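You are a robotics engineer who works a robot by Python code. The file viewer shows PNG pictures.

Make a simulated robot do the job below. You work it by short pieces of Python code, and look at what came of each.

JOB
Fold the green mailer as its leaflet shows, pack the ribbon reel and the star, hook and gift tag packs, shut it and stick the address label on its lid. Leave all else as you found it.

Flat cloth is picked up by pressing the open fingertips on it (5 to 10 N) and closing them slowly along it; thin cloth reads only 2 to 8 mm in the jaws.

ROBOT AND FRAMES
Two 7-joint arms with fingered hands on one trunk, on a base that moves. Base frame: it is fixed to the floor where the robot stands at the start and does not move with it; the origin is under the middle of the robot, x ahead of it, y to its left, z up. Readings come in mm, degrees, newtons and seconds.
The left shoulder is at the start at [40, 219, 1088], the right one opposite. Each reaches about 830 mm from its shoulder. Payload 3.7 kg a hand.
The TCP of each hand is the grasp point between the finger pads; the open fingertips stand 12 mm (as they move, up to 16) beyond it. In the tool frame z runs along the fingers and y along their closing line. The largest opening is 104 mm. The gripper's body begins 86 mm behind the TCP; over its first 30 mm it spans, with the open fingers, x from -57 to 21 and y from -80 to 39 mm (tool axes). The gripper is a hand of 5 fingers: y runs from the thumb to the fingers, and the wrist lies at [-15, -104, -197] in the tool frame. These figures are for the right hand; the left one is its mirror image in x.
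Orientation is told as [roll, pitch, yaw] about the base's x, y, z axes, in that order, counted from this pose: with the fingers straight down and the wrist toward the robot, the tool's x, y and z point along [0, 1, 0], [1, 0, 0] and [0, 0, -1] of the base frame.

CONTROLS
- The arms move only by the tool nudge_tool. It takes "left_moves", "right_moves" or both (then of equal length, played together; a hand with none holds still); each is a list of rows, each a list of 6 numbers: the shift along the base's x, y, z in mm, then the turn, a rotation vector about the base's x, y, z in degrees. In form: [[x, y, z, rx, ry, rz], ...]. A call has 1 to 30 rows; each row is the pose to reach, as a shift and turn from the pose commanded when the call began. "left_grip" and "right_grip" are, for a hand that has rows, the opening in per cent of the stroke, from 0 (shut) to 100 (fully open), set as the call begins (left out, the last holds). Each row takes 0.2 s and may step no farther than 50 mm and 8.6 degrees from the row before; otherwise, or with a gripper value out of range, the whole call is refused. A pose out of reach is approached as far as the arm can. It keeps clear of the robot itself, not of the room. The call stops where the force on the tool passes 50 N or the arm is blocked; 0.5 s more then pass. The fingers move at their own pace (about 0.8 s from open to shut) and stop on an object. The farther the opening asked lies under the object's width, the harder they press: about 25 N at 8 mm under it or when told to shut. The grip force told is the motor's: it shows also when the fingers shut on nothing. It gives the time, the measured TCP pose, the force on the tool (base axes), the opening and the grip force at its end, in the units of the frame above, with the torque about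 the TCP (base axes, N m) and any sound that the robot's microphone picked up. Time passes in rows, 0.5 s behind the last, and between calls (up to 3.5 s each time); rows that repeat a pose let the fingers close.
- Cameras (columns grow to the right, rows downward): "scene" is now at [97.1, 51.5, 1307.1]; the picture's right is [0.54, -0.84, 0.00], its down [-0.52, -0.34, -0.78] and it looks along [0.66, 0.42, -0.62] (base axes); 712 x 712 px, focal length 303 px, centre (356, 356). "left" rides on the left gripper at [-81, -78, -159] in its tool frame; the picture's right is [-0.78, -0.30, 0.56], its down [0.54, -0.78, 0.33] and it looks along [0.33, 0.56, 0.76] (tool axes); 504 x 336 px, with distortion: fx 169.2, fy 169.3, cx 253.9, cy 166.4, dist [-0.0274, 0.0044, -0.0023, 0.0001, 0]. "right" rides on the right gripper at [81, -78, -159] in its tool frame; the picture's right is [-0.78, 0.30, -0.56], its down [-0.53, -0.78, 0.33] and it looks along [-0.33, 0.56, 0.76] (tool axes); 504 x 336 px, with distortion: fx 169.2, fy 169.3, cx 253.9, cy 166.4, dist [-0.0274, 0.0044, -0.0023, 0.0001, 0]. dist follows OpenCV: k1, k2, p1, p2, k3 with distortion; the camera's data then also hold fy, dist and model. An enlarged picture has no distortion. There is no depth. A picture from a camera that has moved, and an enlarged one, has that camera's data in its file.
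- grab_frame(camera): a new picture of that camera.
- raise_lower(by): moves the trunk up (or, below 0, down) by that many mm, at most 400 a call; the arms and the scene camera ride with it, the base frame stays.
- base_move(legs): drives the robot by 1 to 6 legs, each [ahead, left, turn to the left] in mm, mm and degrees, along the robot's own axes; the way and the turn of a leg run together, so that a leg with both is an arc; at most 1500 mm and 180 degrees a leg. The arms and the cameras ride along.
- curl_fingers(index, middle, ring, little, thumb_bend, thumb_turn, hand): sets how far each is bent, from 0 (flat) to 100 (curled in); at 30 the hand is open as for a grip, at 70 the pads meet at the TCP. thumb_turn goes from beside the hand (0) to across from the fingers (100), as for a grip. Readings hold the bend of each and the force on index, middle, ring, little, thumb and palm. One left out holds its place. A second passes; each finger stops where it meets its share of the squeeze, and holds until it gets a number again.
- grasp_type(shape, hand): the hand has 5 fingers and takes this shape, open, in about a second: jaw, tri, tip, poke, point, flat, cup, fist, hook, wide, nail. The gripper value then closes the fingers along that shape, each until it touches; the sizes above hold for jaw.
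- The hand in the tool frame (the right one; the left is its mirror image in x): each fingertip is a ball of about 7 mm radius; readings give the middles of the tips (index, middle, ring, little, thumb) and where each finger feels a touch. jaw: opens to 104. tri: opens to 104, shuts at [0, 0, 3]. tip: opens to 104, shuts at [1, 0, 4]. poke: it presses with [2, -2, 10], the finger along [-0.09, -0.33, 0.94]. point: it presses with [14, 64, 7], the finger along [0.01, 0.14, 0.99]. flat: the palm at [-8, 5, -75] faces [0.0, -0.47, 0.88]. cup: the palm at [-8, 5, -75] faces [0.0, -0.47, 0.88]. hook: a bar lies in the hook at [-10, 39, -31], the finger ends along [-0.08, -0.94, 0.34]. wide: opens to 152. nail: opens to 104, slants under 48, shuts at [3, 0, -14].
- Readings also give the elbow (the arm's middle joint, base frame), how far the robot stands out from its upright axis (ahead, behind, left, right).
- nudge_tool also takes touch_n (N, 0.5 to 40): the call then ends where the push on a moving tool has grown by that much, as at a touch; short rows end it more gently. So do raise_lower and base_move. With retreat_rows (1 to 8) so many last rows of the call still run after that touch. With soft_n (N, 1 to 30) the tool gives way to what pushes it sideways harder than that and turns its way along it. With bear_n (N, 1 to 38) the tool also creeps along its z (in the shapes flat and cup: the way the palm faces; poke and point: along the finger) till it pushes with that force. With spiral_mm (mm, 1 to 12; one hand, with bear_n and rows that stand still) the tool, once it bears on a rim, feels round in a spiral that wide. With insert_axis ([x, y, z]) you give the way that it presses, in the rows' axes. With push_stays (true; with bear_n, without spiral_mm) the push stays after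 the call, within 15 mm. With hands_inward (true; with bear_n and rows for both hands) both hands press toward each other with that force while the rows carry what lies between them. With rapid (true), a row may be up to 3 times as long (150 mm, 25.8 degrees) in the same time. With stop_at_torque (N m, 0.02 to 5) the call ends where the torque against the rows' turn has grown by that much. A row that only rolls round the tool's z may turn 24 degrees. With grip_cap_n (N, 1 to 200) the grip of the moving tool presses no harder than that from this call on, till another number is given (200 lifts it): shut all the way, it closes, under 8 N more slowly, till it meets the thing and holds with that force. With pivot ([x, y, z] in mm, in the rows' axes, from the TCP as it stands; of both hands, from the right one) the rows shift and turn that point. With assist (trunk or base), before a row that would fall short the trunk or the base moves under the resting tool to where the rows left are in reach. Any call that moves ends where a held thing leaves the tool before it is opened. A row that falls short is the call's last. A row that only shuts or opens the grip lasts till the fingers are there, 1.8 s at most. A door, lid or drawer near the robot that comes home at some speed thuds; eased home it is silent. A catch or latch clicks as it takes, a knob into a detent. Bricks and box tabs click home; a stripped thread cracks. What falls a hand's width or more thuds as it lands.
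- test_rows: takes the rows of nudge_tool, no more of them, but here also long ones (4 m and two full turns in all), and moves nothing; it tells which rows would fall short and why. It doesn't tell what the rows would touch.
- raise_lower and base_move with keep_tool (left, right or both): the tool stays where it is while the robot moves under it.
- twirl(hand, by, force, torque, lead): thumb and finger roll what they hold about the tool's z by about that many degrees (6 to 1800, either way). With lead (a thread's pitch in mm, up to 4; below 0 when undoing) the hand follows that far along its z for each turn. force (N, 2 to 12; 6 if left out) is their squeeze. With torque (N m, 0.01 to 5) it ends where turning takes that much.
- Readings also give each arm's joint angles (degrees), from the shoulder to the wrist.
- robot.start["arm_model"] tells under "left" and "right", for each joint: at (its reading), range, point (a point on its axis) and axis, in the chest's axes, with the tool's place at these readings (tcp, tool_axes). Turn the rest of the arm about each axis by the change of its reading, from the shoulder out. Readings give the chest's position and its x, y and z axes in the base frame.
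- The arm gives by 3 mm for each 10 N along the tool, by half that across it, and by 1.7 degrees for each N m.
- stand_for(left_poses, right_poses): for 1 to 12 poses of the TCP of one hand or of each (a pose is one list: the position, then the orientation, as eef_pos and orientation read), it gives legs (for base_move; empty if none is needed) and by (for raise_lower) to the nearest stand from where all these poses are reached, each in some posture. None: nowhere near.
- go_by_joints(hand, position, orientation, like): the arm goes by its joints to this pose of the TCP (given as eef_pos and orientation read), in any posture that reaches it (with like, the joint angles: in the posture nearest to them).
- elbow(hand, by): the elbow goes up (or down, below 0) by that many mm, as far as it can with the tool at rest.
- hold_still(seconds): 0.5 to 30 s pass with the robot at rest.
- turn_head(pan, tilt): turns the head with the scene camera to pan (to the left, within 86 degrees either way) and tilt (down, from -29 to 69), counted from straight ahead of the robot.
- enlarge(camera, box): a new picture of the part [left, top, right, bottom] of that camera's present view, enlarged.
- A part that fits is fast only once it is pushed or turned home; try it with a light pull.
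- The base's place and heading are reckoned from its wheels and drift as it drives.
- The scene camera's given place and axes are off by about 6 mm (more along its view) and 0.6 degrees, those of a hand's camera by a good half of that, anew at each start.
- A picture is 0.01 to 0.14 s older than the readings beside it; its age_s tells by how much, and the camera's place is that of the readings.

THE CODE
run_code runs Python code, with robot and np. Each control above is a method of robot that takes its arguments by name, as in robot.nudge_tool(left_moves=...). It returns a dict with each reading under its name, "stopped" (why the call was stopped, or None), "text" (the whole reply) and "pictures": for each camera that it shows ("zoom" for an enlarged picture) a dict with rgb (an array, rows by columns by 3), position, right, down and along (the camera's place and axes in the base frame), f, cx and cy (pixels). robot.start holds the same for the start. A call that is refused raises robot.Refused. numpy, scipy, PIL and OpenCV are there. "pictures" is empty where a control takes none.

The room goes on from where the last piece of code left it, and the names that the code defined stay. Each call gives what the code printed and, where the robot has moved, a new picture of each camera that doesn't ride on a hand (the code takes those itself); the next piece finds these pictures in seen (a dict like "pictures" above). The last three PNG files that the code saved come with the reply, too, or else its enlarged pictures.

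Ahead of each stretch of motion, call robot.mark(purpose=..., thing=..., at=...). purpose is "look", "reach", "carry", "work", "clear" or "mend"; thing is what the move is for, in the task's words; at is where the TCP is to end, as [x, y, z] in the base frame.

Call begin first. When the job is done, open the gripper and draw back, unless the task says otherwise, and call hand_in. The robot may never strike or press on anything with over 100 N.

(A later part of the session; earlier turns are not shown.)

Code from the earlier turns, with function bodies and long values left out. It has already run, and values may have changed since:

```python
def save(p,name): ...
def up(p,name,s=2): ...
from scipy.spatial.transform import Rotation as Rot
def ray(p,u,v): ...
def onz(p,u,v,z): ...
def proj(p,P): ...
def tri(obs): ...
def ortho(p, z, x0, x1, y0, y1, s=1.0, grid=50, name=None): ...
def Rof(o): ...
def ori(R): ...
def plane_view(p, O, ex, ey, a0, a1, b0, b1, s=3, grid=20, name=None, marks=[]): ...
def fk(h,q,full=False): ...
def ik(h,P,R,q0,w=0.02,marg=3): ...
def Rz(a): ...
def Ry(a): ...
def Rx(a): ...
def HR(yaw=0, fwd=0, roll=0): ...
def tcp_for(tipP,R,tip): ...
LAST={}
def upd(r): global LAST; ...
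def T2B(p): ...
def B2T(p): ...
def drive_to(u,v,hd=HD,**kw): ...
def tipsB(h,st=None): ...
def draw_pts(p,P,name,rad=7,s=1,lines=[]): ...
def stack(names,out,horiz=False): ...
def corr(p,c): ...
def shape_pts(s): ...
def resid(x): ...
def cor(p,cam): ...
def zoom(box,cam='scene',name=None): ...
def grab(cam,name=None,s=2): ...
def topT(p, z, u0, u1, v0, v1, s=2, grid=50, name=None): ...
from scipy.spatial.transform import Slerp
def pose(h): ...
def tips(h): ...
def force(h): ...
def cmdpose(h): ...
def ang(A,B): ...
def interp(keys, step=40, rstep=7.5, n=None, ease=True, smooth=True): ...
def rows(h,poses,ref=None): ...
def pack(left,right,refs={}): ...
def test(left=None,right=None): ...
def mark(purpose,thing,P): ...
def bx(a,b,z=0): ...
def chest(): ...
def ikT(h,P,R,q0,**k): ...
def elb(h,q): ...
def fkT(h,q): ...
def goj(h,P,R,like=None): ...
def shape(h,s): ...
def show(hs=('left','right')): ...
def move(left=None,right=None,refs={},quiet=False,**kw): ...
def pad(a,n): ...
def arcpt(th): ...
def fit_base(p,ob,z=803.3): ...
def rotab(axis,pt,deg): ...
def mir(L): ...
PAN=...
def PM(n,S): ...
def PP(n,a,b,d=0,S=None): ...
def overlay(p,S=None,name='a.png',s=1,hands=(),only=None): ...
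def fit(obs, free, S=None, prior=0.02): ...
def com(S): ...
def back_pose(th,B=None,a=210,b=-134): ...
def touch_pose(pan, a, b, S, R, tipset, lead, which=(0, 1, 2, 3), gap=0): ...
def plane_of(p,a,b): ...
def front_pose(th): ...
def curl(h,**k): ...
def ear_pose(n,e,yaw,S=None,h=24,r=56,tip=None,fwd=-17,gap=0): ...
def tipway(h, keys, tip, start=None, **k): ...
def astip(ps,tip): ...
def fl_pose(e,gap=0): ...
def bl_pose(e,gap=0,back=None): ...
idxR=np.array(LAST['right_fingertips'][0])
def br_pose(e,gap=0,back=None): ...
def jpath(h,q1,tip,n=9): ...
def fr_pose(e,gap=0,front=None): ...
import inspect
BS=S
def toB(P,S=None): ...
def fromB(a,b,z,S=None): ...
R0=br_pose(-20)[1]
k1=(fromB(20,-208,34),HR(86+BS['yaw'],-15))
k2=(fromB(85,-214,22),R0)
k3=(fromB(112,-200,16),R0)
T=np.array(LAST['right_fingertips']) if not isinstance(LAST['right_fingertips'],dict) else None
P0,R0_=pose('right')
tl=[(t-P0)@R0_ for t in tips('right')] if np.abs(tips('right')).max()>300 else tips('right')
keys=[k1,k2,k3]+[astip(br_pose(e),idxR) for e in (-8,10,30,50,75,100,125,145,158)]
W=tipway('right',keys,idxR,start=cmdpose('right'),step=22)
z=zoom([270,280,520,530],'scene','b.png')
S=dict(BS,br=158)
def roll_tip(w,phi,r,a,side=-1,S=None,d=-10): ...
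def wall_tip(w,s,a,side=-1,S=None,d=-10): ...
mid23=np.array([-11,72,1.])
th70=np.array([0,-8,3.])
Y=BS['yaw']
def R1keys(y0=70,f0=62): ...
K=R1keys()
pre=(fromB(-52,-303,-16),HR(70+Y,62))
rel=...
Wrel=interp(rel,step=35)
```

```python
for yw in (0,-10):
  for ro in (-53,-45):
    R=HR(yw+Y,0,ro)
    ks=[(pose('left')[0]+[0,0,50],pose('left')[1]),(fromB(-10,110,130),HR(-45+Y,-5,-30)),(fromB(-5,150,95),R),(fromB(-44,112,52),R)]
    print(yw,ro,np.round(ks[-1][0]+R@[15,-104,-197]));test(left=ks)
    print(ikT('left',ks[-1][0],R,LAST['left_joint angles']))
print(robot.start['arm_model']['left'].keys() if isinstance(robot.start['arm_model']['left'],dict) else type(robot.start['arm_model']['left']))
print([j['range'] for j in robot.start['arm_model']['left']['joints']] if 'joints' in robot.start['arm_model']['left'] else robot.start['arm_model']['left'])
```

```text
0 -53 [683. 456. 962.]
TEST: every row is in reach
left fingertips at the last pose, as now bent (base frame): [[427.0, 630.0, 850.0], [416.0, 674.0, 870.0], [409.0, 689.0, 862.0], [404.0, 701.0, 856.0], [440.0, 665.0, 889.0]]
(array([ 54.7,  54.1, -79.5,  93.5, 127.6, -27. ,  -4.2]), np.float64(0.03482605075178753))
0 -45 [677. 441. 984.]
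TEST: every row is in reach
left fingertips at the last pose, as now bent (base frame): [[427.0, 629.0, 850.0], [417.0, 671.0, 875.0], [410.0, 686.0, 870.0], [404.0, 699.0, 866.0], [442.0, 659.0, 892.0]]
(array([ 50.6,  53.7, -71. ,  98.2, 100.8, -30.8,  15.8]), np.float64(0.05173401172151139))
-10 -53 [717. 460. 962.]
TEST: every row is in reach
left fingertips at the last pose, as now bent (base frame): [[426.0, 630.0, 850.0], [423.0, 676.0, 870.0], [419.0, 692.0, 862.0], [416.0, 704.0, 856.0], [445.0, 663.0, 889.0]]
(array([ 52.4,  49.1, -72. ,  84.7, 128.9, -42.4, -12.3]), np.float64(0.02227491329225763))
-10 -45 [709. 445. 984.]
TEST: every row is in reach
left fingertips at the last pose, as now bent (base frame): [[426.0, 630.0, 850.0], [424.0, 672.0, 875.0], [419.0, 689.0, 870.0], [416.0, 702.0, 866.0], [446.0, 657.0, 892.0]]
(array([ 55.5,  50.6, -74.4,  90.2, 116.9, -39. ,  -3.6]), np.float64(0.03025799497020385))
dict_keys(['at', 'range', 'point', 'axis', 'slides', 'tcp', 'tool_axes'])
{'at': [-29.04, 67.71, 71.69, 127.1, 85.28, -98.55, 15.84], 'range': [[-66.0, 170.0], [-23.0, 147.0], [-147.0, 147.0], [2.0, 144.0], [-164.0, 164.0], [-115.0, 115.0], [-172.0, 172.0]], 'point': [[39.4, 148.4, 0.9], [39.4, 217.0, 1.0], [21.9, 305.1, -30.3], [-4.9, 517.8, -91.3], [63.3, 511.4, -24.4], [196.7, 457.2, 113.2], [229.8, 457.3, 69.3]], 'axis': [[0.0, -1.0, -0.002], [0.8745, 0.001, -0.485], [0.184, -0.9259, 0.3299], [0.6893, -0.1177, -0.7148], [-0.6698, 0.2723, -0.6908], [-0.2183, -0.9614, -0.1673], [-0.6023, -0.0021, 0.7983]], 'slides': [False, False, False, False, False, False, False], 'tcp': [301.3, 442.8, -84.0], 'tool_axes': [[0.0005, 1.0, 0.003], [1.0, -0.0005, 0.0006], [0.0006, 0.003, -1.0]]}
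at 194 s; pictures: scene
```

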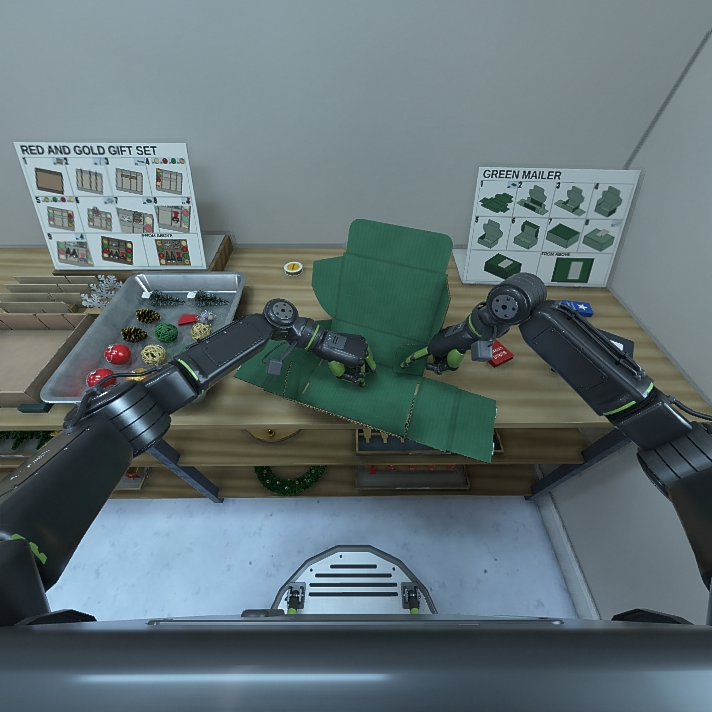

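```python
mark('reach','right side flap of the mailer',Wrel[-1][0])
r=move(right=Wrel);show(['left'])
r=curl('right',index=23,middle=23,ring=23,little=23,thumb_bend=70,thumb_turn=100)
z=zoom([270,280,540,550],'scene','b.png')
```

```text
right P [ 530.8 -138.6  724.3] ori [  0.2 -61.4  49. ] F [-0.2  0.   0.5] Tq [-0.03, 0.03, -0.03] w 46.8 ff [0.0, 0.0, 0.1, 0.1, 0.1, 0.0] q [-21, 21, 24, 70, 132, -88, -120] elb [ 195. -172.  887.]
left P [732.1 139.8 811.4] ori [   0.4  -24.5 -103.6] F [ 0.7  3.4 19. ] Tq [0.02, 0.12, -0.05] w 0.2 ff [18.7, 0.0, 0.1, 0.0, 0.0, 0.0] q [54, 19, -65, 61, 117, -66, -85] elb [545. 470. 996.]
None [23.0, 51.0, 55.0, 61.0, 71.0, 100.0] [[7.3, 69.2, -1.3], [-10.9, 35.0, 0.4], [-27.3, 29.9, -4.7], [-45.7, 23.8, -20.3], [0.3, -8.5, 3.5]] [0.0, 0.0, 0.0, 0.0, 0.0, 0.0]
at 200 s; pictures: scene, b.png
```

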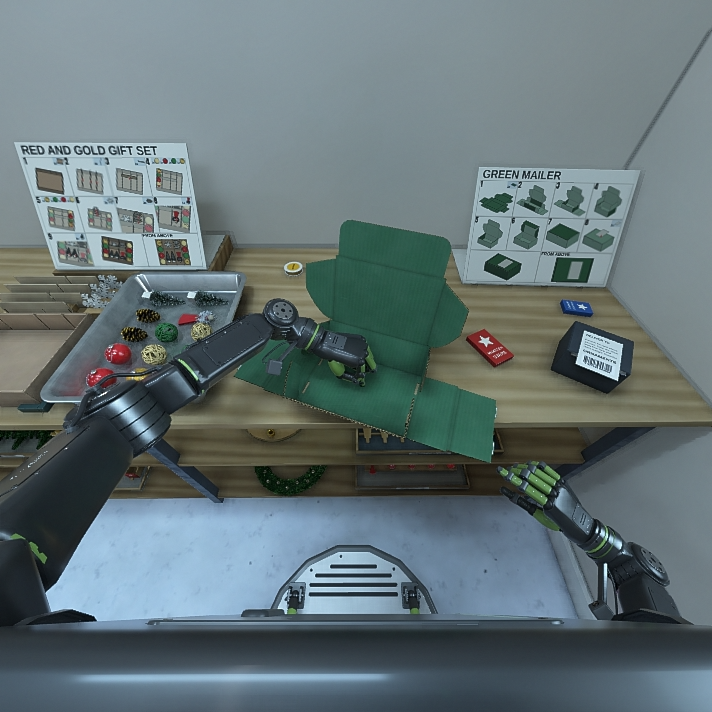

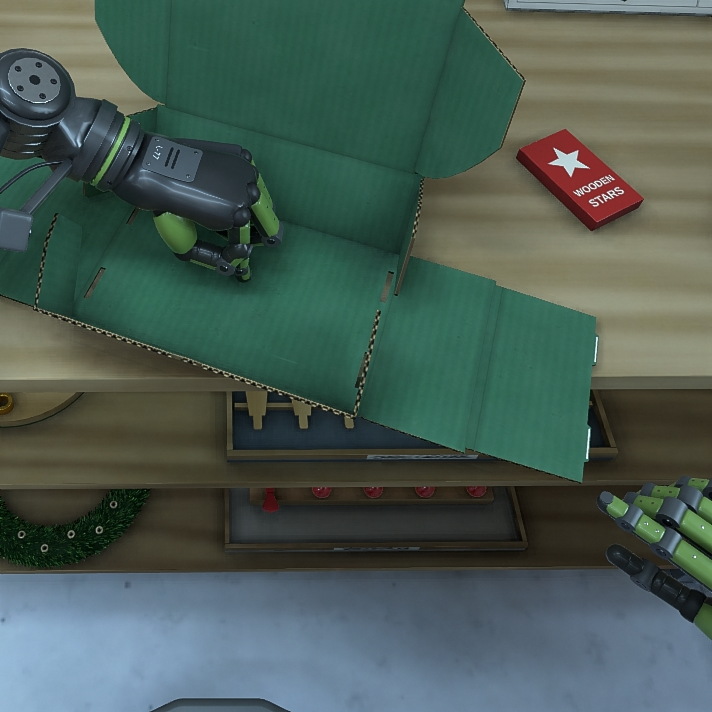

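```python
def rd(h=None):
    r=upd(robot.hold_still(seconds=0.5));return r
z=zoom([270,280,540,550],'scene','b.png')
obs=[(z,'front',-154,117.5,(36,309)),(z,'front',-154,-117.5,(356,416)),(z,'fr',-136,-191,(378,312)),(z,'fl',-136,191,(56,214)),
(z,'back',154,-117.5,(422,177)),(z,'br',82,-189,(398,294)),(z,'or',79,-198,(497,285)),(z,'ir',-72,-279.5,(582,482)),(z,'back',154,117.5,(157,106)),(z,'wr',275,-177.5,(525,80)),(z,'lid',305,-109.5,(464,2))]
S=fit(obs,['u','v','yaw','front','back','fr','fl','br','wr','lid'],dict(BS,br=85))
overlay(z,S,'a.png',hands=('right',))
print(LAST['right_bend'],LAST['right_fingertips'])
```

```text
{'u': 720.3, 'v': 144.0, 'yaw': -21.0, 'front': 62.7, 'back': 64.7, 'fr': 92.7, 'fl': 74.5, 'br': 84.1, 'wr': 36.3, 'lid': 11.2} res [-0.5 -0.8  0.   0.5  0.2 -0.8 -0.   1.2  1.3  0.2 -0.1  0.3 -1.5 -3.4  0.2  2.1  1.   0.5  0.3  0.8 -0.8 -1.6]
[23.0, 51.0, 55.0, 61.0, 71.0, 100.0] [[7.3, 69.2, -1.3], [-10.9, 35.0, 0.4], [-27.3, 29.9, -4.7], [-45.7, 23.8, -20.3], [0.3, -8.5, 3.5]]
at 200 s; pictures: b.png, a.png
```

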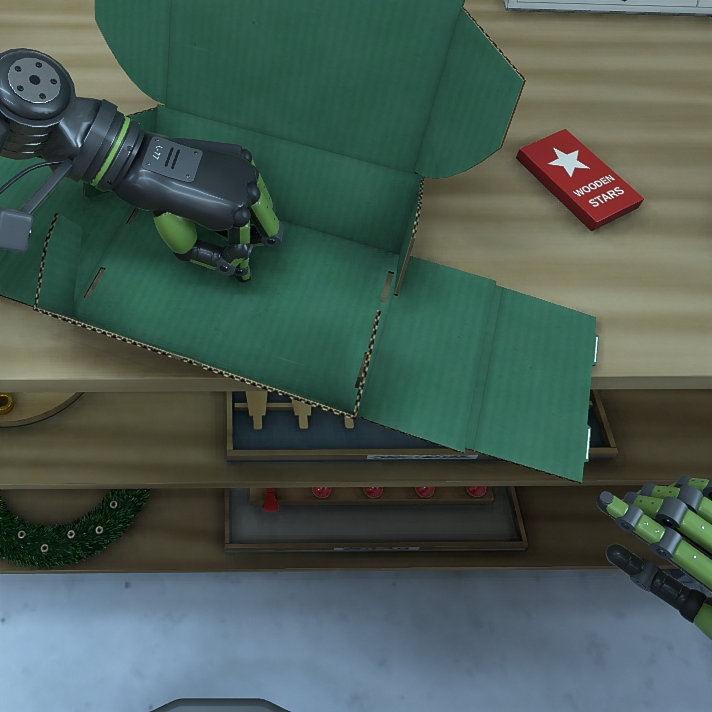

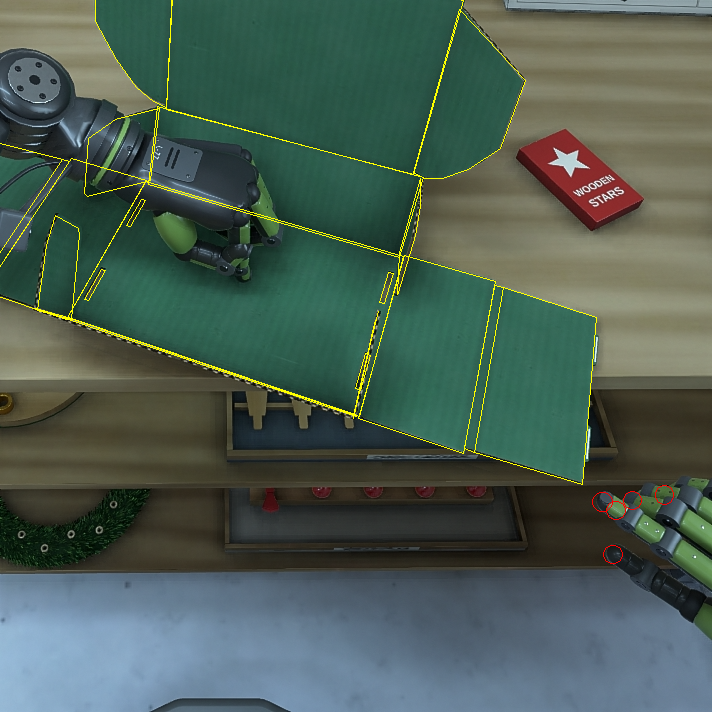

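```python
BS=S;Y=BS['yaw']
r=curl('right',index=23,middle=23,ring=23,little=23)
mid23=np.array([-10.9,71.5,0.5])
K=R1keys()
W=tipway('right',K[:4],mid23,start=cmdpose('right'),step=18)
print(len(W))
mark('work','right side wall of the mailer',W[-1][0])
if max(LAST['right_bend'][:3])<32 and force('left')[2]>17:
    r=move(right=W);show(['left']);print(LAST['right_bend'],LAST['right_fingertips'])
    z=zoom([270,280,540,550],'scene','b.png')
    overlay(z,dict(BS,**{'or':45,'sr':13,'ir':13}),'a.png',hands=('right',))
```

```text
None [23.0, 24.0, 30.0, 47.0, 72.0, 100.0] [[7.3, 69.2, -1.3], [-11.0, 69.3, 1.6], [-28.0, 60.3, -2.2], [-42.5, 41.0, -15.9], [0.3, -8.5, 3.5]] [0.1, 0.0, 0.0, 0.1, 0.1, 0.0]
12
right P [587.9 -65.9 843.9] ori [  0.  -55.3  61.7] F [-0.1 -1.3 -1.1] Tq [0.01, 0.01, -0.01] w 61.4 ff [0.0, 1.1, 0.0, 0.0, 0.0, 0.1] q [-19, 28, 17, 101, 124, -72, -92] elb [ 211. -202.  896.]
left P [732.2 139.7 811.4] ori [   0.4  -24.5 -103.6] F [ 0.7  4.7 19.1] Tq [-0.04, 0.14, -0.03] w 0.2 ff [18.9, 0.0, 0.0, 0.0, 0.0, 0.0] q [54, 19, -65, 61, 117, -66, -85] elb [545. 470. 996.]
[24.0, 24.0, 23.0, 27.0, 70.0, 100.0] [[6.9, 68.5, -0.5], [-12.6, 70.2, 3.2], [-27.3, 69.5, -3.3], [-46.4, 58.2, -19.9], [0.3, -8.5, 3.5]]
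at 205 s; pictures: scene, b.png, a.png
```

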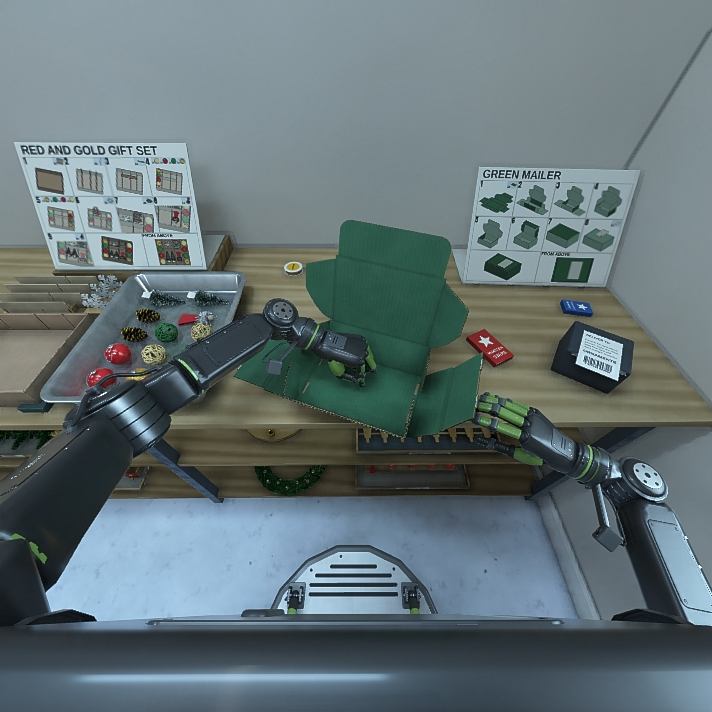

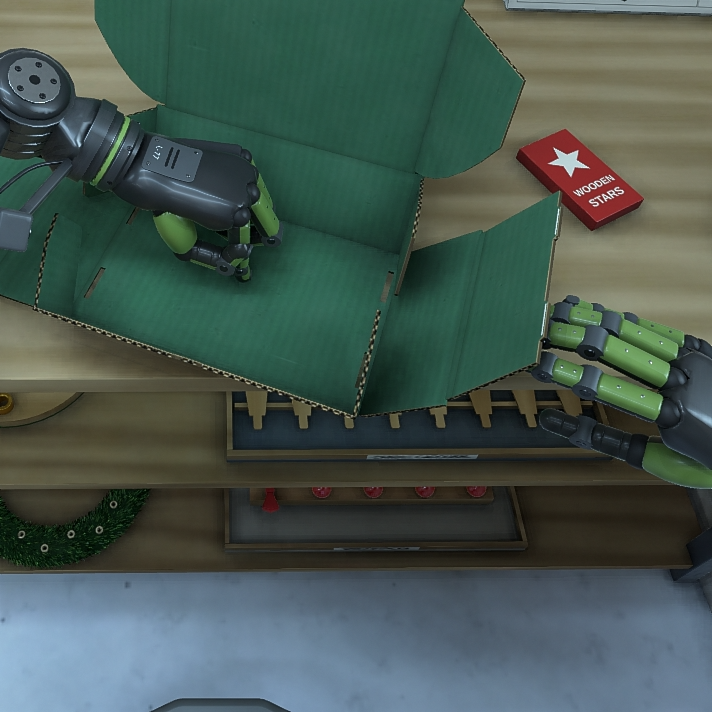

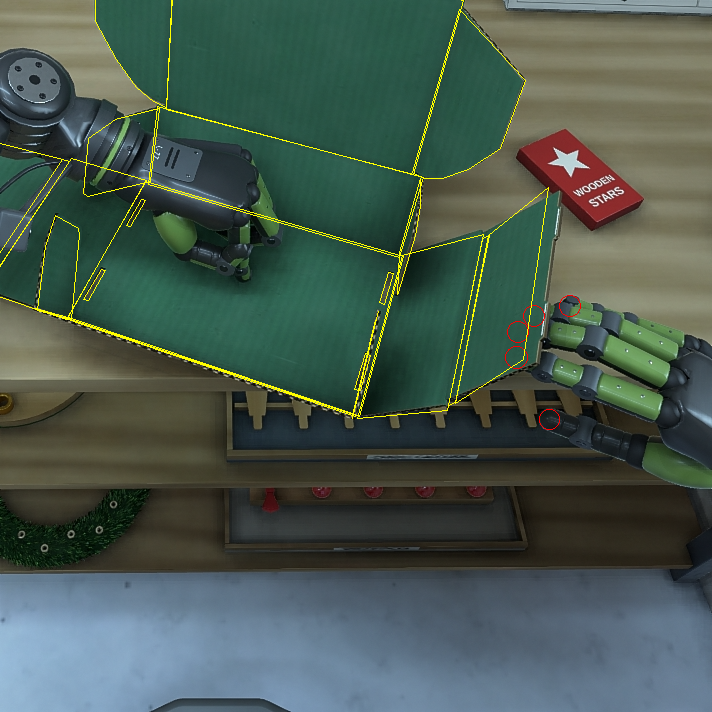

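```python
S=fit([(z,'ir',72,-279.5,(560,192)),(z,'ir',-72,-279.5,(540,363)),(z,'or',79,-198,(483,231)),(z,'or',-79,-198,(445,402))],['or','sr','ir'],dict(BS,**{'or':45,'sr':8,'ir':8}),prior=0.05)
K2=[(roll_tip(w,ph,r_,a),HR(yw+Y,f)) for w,ph,r_,a,yw,f in [(62,32,47,-30,86,50),(74,55,48,-27,90,46),(83,74,50,-25,90,44)]]
for k in K2: print(np.round(toB(k[0])),np.round(toB(k[0]+k[1]@(th70-mid23))))
print(toB(wall_tip(83,50,-36)))
W=tipway('right',K2,mid23,start=cmdpose('right'),step=16)
print(len(W))
mark('work','right side wall of the mailer',W[-1][0])
r=move(right=W);show(['left']);print(LAST['right_bend'],LAST['right_fingertips'])
z=zoom([270,280,540,550],'scene','b.png')
overlay(z,dict(BS,**{'or':83,'sr':37,'ir':37}),'a.png',hands=('right',))
```

```text
{'or': 48.6, 'sr': 10.6, 'ir': 1.6} res [ 0.5  0.5 -2.4  2.5 -3.1 -0.4 -1.8  4.3]
[ -30. -164.  121.] [ -44. -212.   59.]
[ -27. -117.  123.] [ -38. -170.   64.]
[-25. -84. 109.] [ -36. -139.   52.]
[ -36.  -135.    47.1]
11
right P [641.4  29.9 864.2] ori [  0.1 -44.7  68.8] F [-0.4 -3.4  1.6] Tq [0.2, -0.05, -0.05] w 60.4 ff [0.1, 2.8, 0.1, 0.0, 0.0, 0.0] q [-3, 32, -3, 108, 106, -60, -73] elb [ 290. -219.  895.]
left P [732.1 139.1 811.6] ori [   0.2  -24.6 -103.7] F [ 0.5  4.8 19.2] Tq [0.01, 0.08, -0.05] w 0.2 ff [19.3, 0.1, 0.0, 0.0, 0.1, 0.1] q [54, 19, -65, 61, 117, -66, -85] elb [545. 470. 996.]
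[24.0, 25.0, 23.0, 26.0, 70.0, 100.0] [[7.4, 67.5, -0.7], [-7.4, 67.0, 3.6], [-27.3, 69.5, -3.3], [-46.4, 58.2, -19.9], [0.3, -8.5, 3.5]]
at 207 s; pictures: scene, b.png, a.png
```

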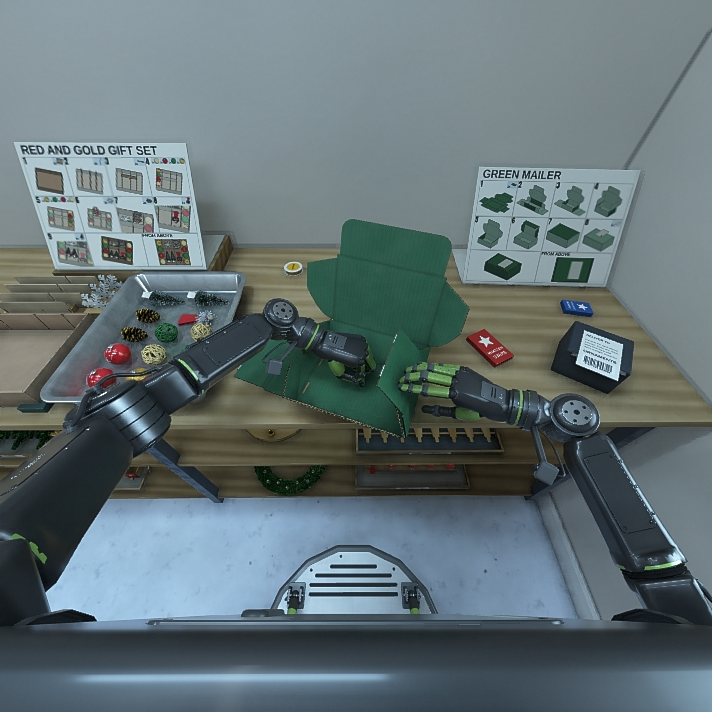

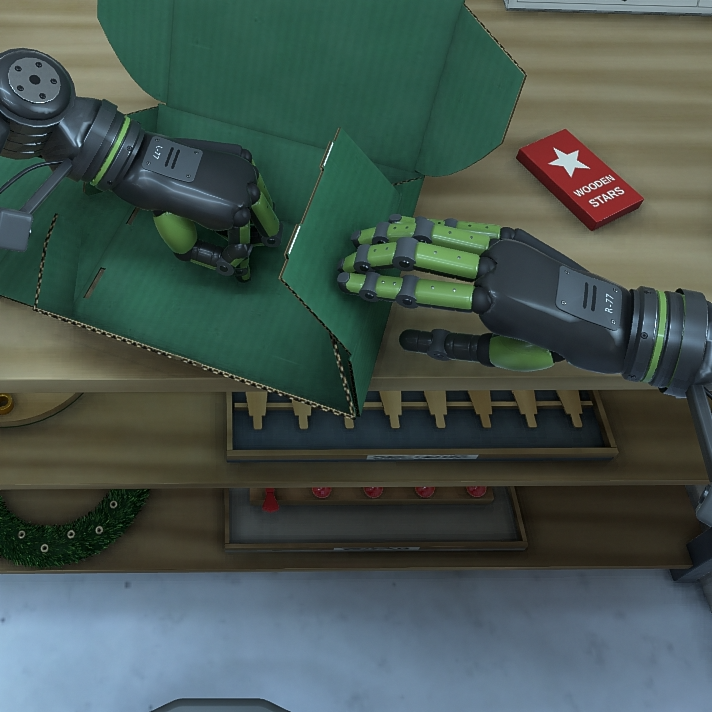

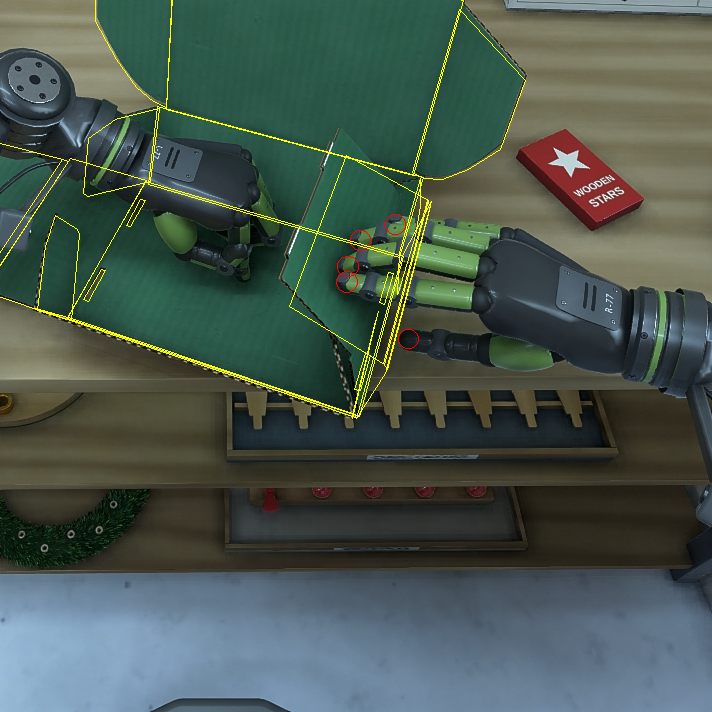

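```python
z2=zoom([365,320,445,445],'scene','b.png')
print(z2['rgb'].shape,z2['f'])
g=grab('right','c.png',s=2)
S=fit([(z,'ir',72,-279.5,(340,129)),(z,'ir',-72,-279.5,(279,277)),(z,'or',79,-198,(395,184)),(z,'or',-79,-198,(347,349))],['or','sr','ir'],dict(BS,**{'or':100,'sr':18,'ir':18}),prior=0.05)
overlay(z2,S,'a.png',hands=('right',))
```

```text
(712, 712, 3) 1723.8
{'or': 104.3, 'sr': 17.7, 'ir': 7.8} res [-0.7 -1.4  0.7  2.6 -0.1  9.9 -3.5 13.1]
at 208 s; pictures: b.png, c.png, a.png
```

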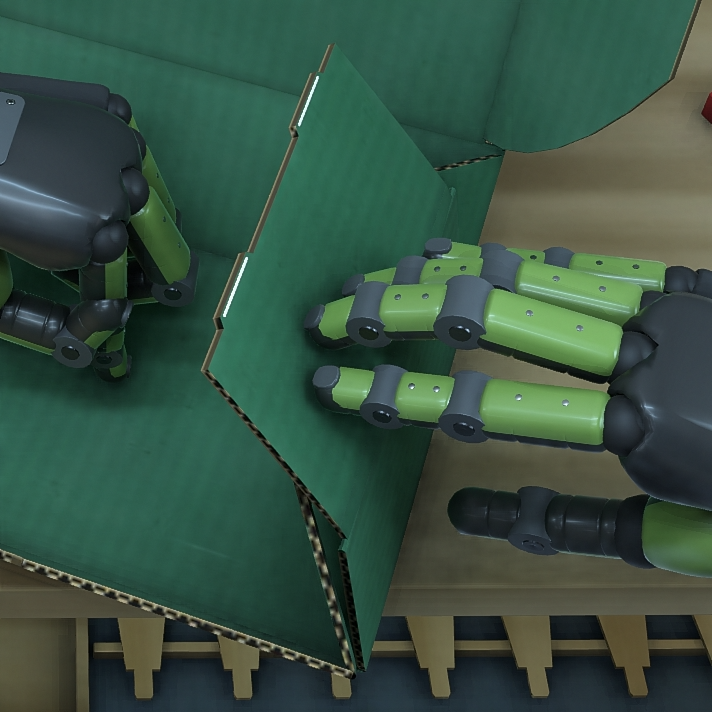

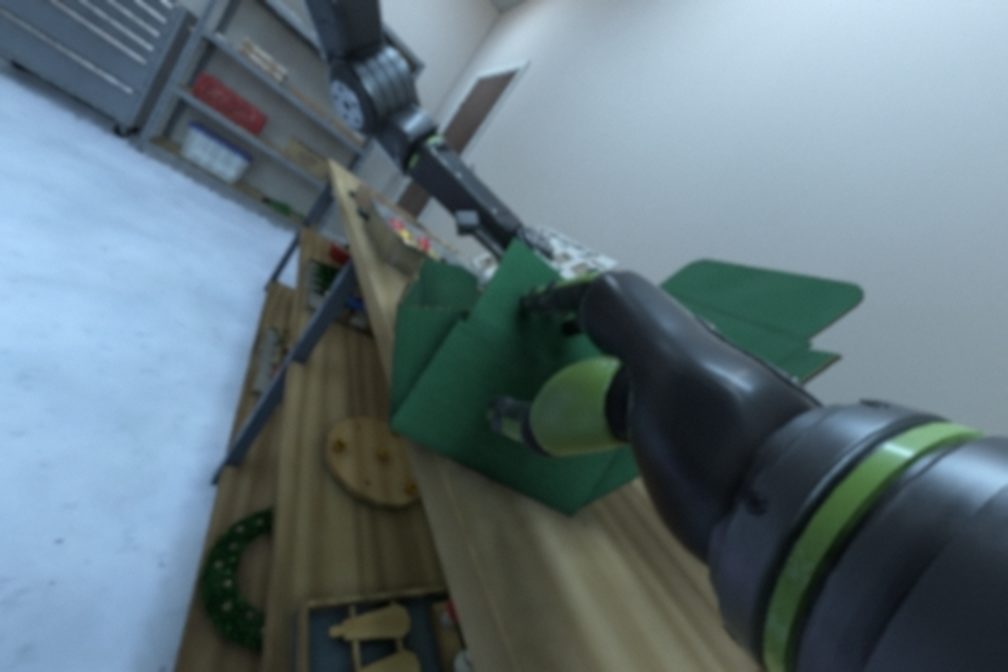

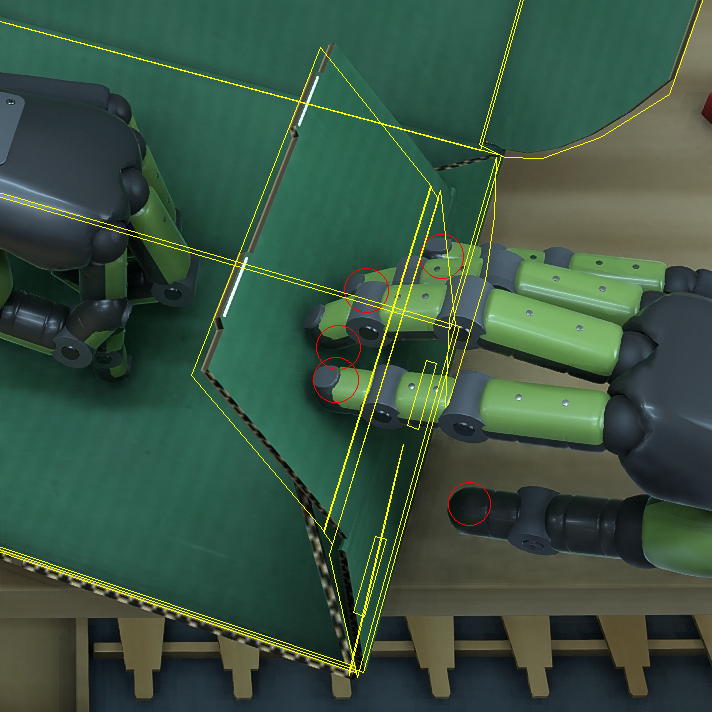

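```python
mid23=np.array([-10.9,70.5,1.5])
K3=[(roll_tip(w,ph,r_,a),HR(yw+Y,f)) for w,ph,r_,a,yw,f in [(90,24,42,-26,90,46),(75,20,52,-27,88,48),(62,16,57,-28,87,51),(52,13,60,-28,86,53)]]
for k in K3: print(np.round(toB(k[0])))
W=tipway('right',K3,mid23,start=cmdpose('right'),step=22)
mark('clear','right side wall of the mailer',W[-1][0])
r=move(right=W);show(['left']);print(LAST['right_finger forces'])
z=zoom([270,280,540,550],'scene','b.png')
overlay(z,dict(BS,**{'or':55,'sr':7,'ir':7}),'a.png',hands=('right',))
```

```text
[ -26. -110.  125.]
[ -27. -145.  133.]
[ -28. -179.  127.]
[ -28. -205.  116.]
right P [589.7 -72.8 863.8] ori [ -0.2 -52.3  65.3] F [ 0.1 -0.2  0.1] Tq [0.0, -0.01, -0.01] w 60.3 ff [0.1, 0.0, 0.1, 0.1, 0.0, 0.0] q [-18, 33, 17, 103, 124, -73, -88] elb [ 223. -230.  912.]
left P [731.9 139.2 811.6] ori [   0.5  -24.5 -103.6] F [ 0.7  4.6 18.8] Tq [-0.0, 0.1, -0.02] w 0.2 ff [19.0, 0.0, 0.0, 0.1, 0.0, 0.1] q [54, 19, -65, 61, 117, -66, -85] elb [545. 470. 996.]
[0.1, 0.0, 0.1, 0.1, 0.0, 0.0]
at 210 s; pictures: scene, b.png, a.png
```

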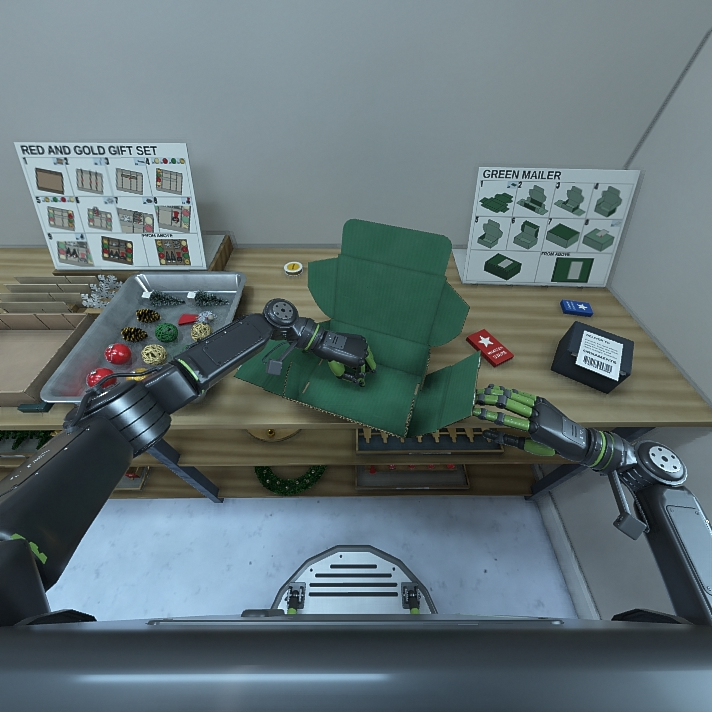

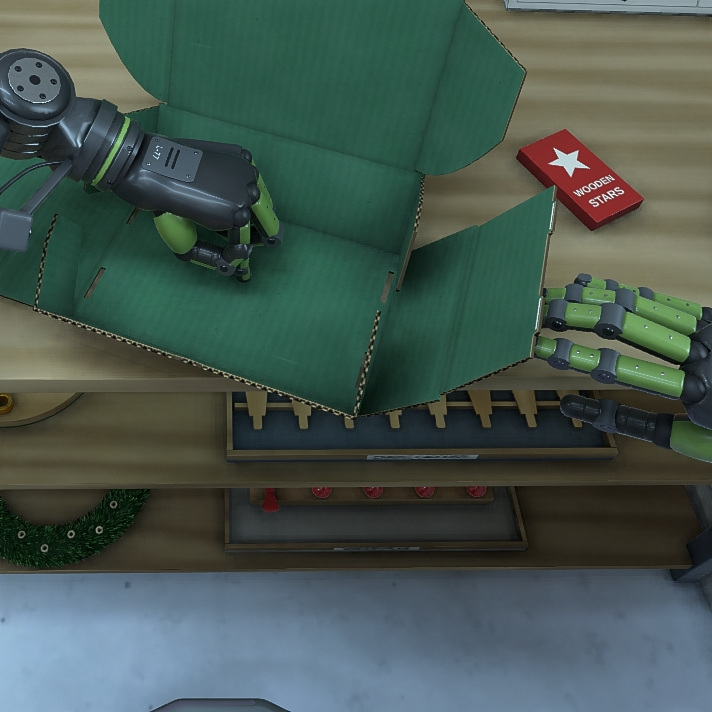

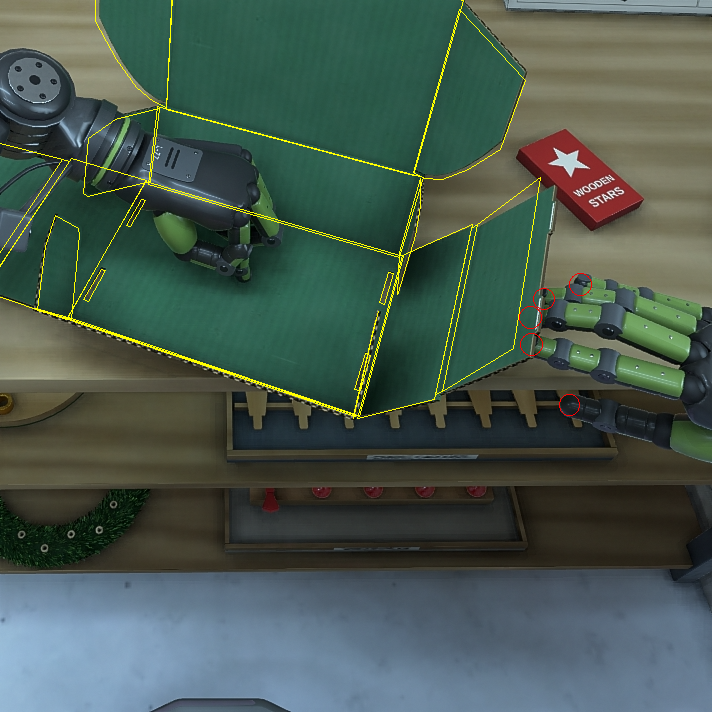

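```python
def HL(yaw,t,psi,S=None):
    t,psi=np.radians([t,psi]);c,s=np.cos,np.sin
    return Rz((S or BS)['yaw']+yaw)@np.array([[s(psi),c(psi),0],[s(t)*c(psi),-s(t)*s(psi),-c(t)],[-c(t)*c(psi),c(t)*s(psi),-s(t)]])
ringW=np.array([28,83,-11.])
Rh=HL(4,30,0);Ph=tcp_for(fromB(66,150,122),Rh,ringW)
P0,R0=cmdpose('left')
Rm=Slerp([0,1],Rot.from_matrix([R0,Rh]))(0.35).as_matrix()
W=interp([(P0,R0),(P0+[0,3,30],R0),(fromB(0,45,115),Rm),(Ph,Rh)],step=35)
print(len(W),np.round(toB(Ph)),np.round(Ph+Rh@[15,-104,-197]))
for P,R in W[::2]: print(np.round(toB(P)),np.round(toB(P+R@[50,20,-60])),np.round(toB(P+R@[15,-104,-197])))
t_=test(left=W)
if 'every row' in t_['text']:
    mark('reach','back left ear of the mailer',Ph)
    r=move(left=W)
    r=shape('left','wide');print(LAST['left_bend'],LAST['left_fingertips'])
    z=zoom([230,270,500,540],'scene','b.png')
```

```text
17 [-15. 121. 141.] [ 702.  463. 1030.]
[13. -2.  9.] [61. 11. 72.] [  3. 175. 145.]
[11.  4. 47.] [ 61.  21. 108.] [ -2. 183. 179.]
[ 5. 23. 90.] [ 60.  54. 141.] [-19. 211. 209.]
[ -0.  45. 115.] [ 55.  90. 153.] [-40. 238. 221.]
[ -4.  64. 125.] [ 47. 121. 150.] [-62. 257. 221.]
[ -8.  82. 133.] [ 35. 149. 145.] [-84. 272. 222.]
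[-12. 100. 138.] [ 21. 173. 138.] [-106.  283.  223.]
[-14. 115. 141.] [  5. 193. 130.] [-125.  289.  225.]
[-15. 121. 141.] [ -1. 199. 127.] [-131.  291.  226.]
TEST: every row is in reach
left fingertips at the last pose, as now bent (base frame): [[451.0, 647.0, 939.0], [436.0, 692.0, 952.0], [429.0, 705.0, 942.0], [423.0, 716.0, 935.0], [460.0, 686.0, 973.0]]
left P [747.9 266.2 936.7] ori [-60.3   0.6 -17.4] F [ 0.9  0.1 -1. ] Tq [0.01, 0.02, -0.02] w 0.2 ff [0.0, 0.0, 0.1, 0.0, 0.1, 0.0] q [55, 55, -69, 95, 124, -32, 10] elb [ 461.  632. 1058.]
None [16.0, 17.0, 17.0, 11.0, 0.0, 100.0] [[-4.3, 81.6, -13.3], [11.8, 81.0, -12.4], [28.3, 78.4, -13.8], [45.2, 70.8, -30.1], [-1.7, -79.1, -9.9]]
[16.0, 17.0, 17.0, 11.0, 0.0, 100.0] [[-4.3, 81.6, -13.3], [11.8, 81.0, -12.4], [28.3, 78.4, -13.8], [45.2, 70.8, -30.1], [-1.7, -79.1, -9.9]]
at 214 s; pictures: scene, b.png
```

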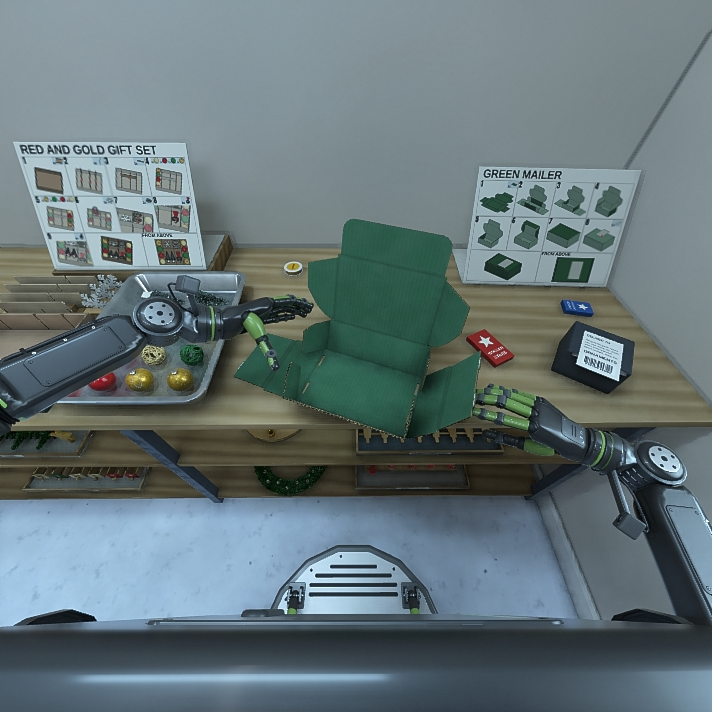

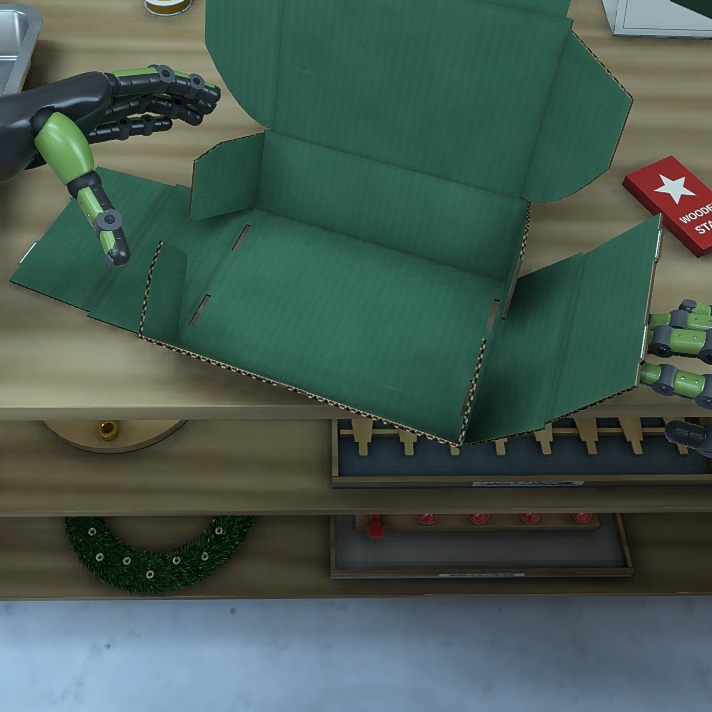

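```python
z=zoom([230,270,500,540],'scene')
z2=zoom([255,290,375,410],'scene','b.png')
g=grab('left')
obs=[(z,'front',-154,117.5,(141,337)),(z,'front',-154,-117.5,(461,445)),(z,'fr',-136,-191,(483,340)),(z,'fl',-136,191,(162,241)),
(z,'back',154,-117.5,(529,203)),(z,'br',82,-189,(505,318)),(z,'back',154,117.5,(265,131)),(z,'bl',136,191,(195,162)),(z,'bl',82.5,189.5,(192,218)),(z,'bl',149,165,(219,143)),(z,'wr',275,-177.5,(633,99)),(z,'lid',305,-109.5,(572,20)),
(z,'il',-72,279.5,(10,282)),(z,'ir',72,-279.5,(660,214)),(z,'ir',-72,-279.5,(638,386)),(z,'or',-79,-198,(545,428))]
S=fit(obs,['u','v','yaw','front','back','fr','fl','br','bl','wr','lid','or','sr'],dict(BS,**{'or':53,'sr':7,'ir':2}))
overlay(z2,S,'a.png',hands=('left',))
overlay(g,S,'c.png',s=2,hands=('left',))
```

```text
{'u': 722.1, 'v': 143.6, 'yaw': -21.1, 'front': 61.0, 'back': 63.8, 'fr': 93.0, 'fl': 75.6, 'br': 83.9, 'bl': 60.7, 'wr': 36.9, 'lid': 8.5, 'or': 51.9, 'sr': 8.0} res [-0.6 -0.6  0.   0.6  0.3 -1.2 -0.1  1.   0.8 -0.7 -0.2  0.7 -0.3  0.3 -0.6 -0.5 -1.5  0.9  2.6  0.1 -0.2 -0.7 -0.6  1.2 -0.5 -0.7  1.6 -0.9 -0.6
 -0.2  0.   0.3]
at 214 s; pictures: b.png, a.png, c.png
```

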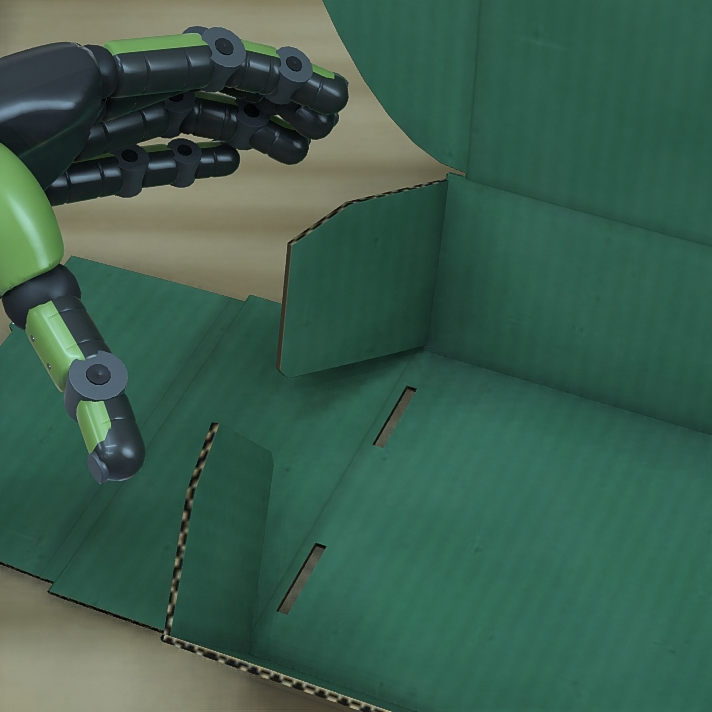

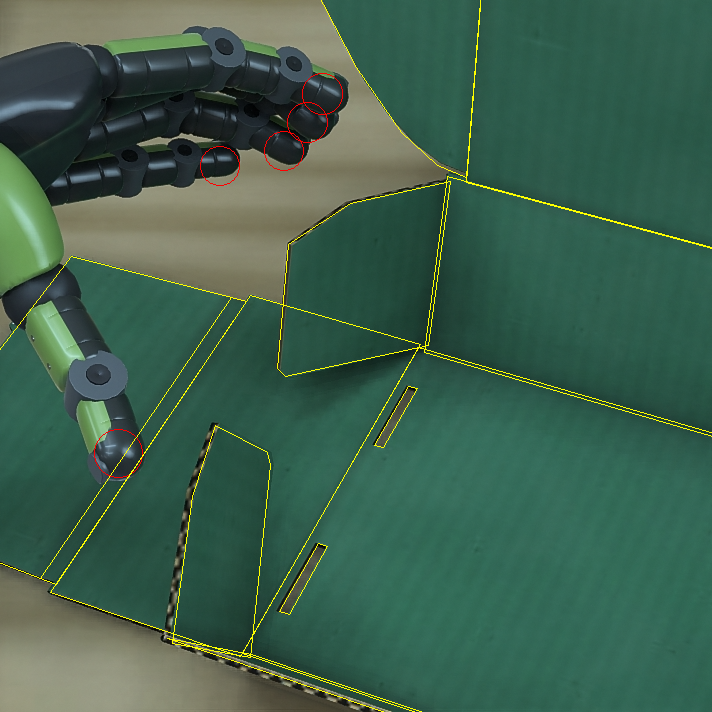

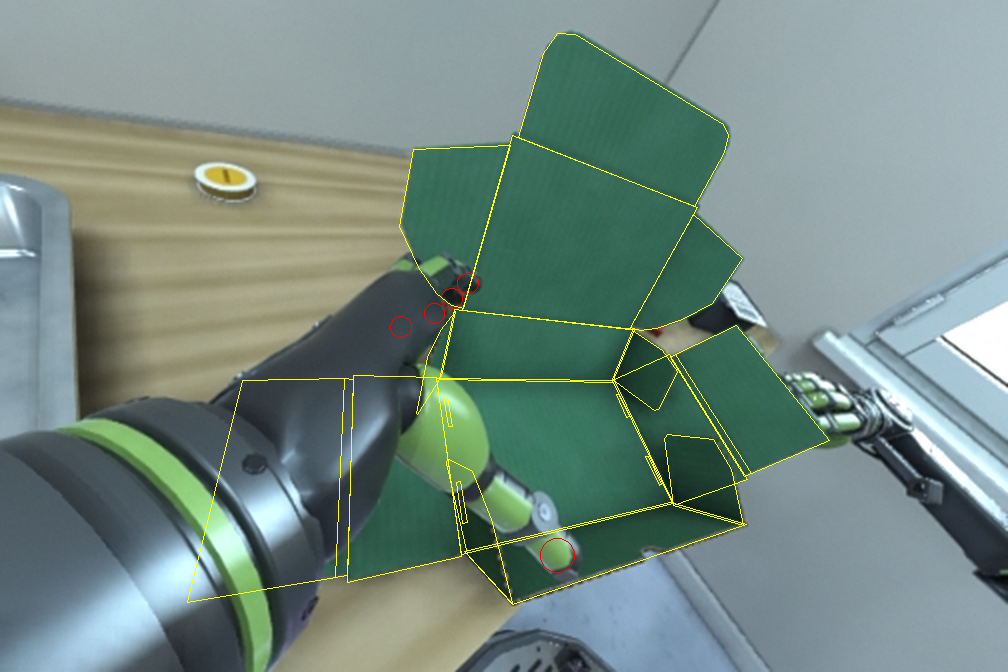

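```python
BS=S;Y=BS['yaw']
TLw=np.array(LAST['left_fingertips']);ringW=TLw[2].copy()
from matplotlib.path import Path as MPath
def pdist(n,P,S=None):
    # distance from P to panel n (3 thick); also local coords
    S=S or BS;q=(np.linalg.inv(PM(n,S))@np.r_[P,1])[:3];poly=np.array(PAN[n][3],float)
    if MPath(poly).contains_point(q[:2]): d2=0
    else:
        A=poly;B=np.roll(poly,-1,0);t=np.clip(((q[:2]-A)*(B-A)).sum(1)/((B-A)**2).sum(1),0,1);d2=np.linalg.norm(A+t[:,None]*(B-A)-q[:2],axis=1).min()
    return np.hypot(d2,max(abs(q[2]+1.5)-1.5,0)),q
def ring_pose(th,e,L,dl,yaw,t=40,psi=20,r=43):
    S=dict(BS,back=th,bl=e);R=HL(yaw,t,psi)
    C=PP('bl',149.3,117.5+r,-1.5,S);E=PP('bl',149,165,-1.5,S)-PP('bl',152,117.5,-1.5,S)
    n=np.cross(E,R[:,2]);n/=np.linalg.norm(n);n*=np.sign(n[2])
    return tcp_for(C+n*7.3+L*R[:,2]-[0,0,dl],R,ringW),R
tab=[(63.8,60.7,10,-12,-3),(63.8,60.7,12,0,-3),(66,63,14,5,-3),(72,70,15,8,-4),(80,78,16,9,-5),(87,84,16,10,-5)]
for k in tab:
    P,R=ring_pose(*k);S_=dict(BS,back=k[0],bl=k[1])
    T=[P+R@t for t in TLw]
    print(k,'ring',np.round(toB(T[2])),'lit',np.round(pdist('bl',T[3],S_)[1]),'thumb',np.round(toB(T[4])),[round(pdist(n,T[4])[0]) for n in ('fl','front')],'wrist',np.round(P+R@[15,-104,-197]))
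P,R=ring_pose(87,84,16,10,7);T=[P+R@t for t in TLw];print(np.round(toB(T[4])),pdist('front',T[4])[0],np.round(P+R@[15,-104,-197]))
test(left=[ring_pose(*k) for k in tab]+[(P,R)])
```

```text
Traceback (most recent call last):
  File "code103", line 3, in <module>
    from matplotlib.path import Path as MPath
ModuleNotFoundError: No module named 'matplotlib'
at 214 s; pictures: none, as the robot has not moved
```

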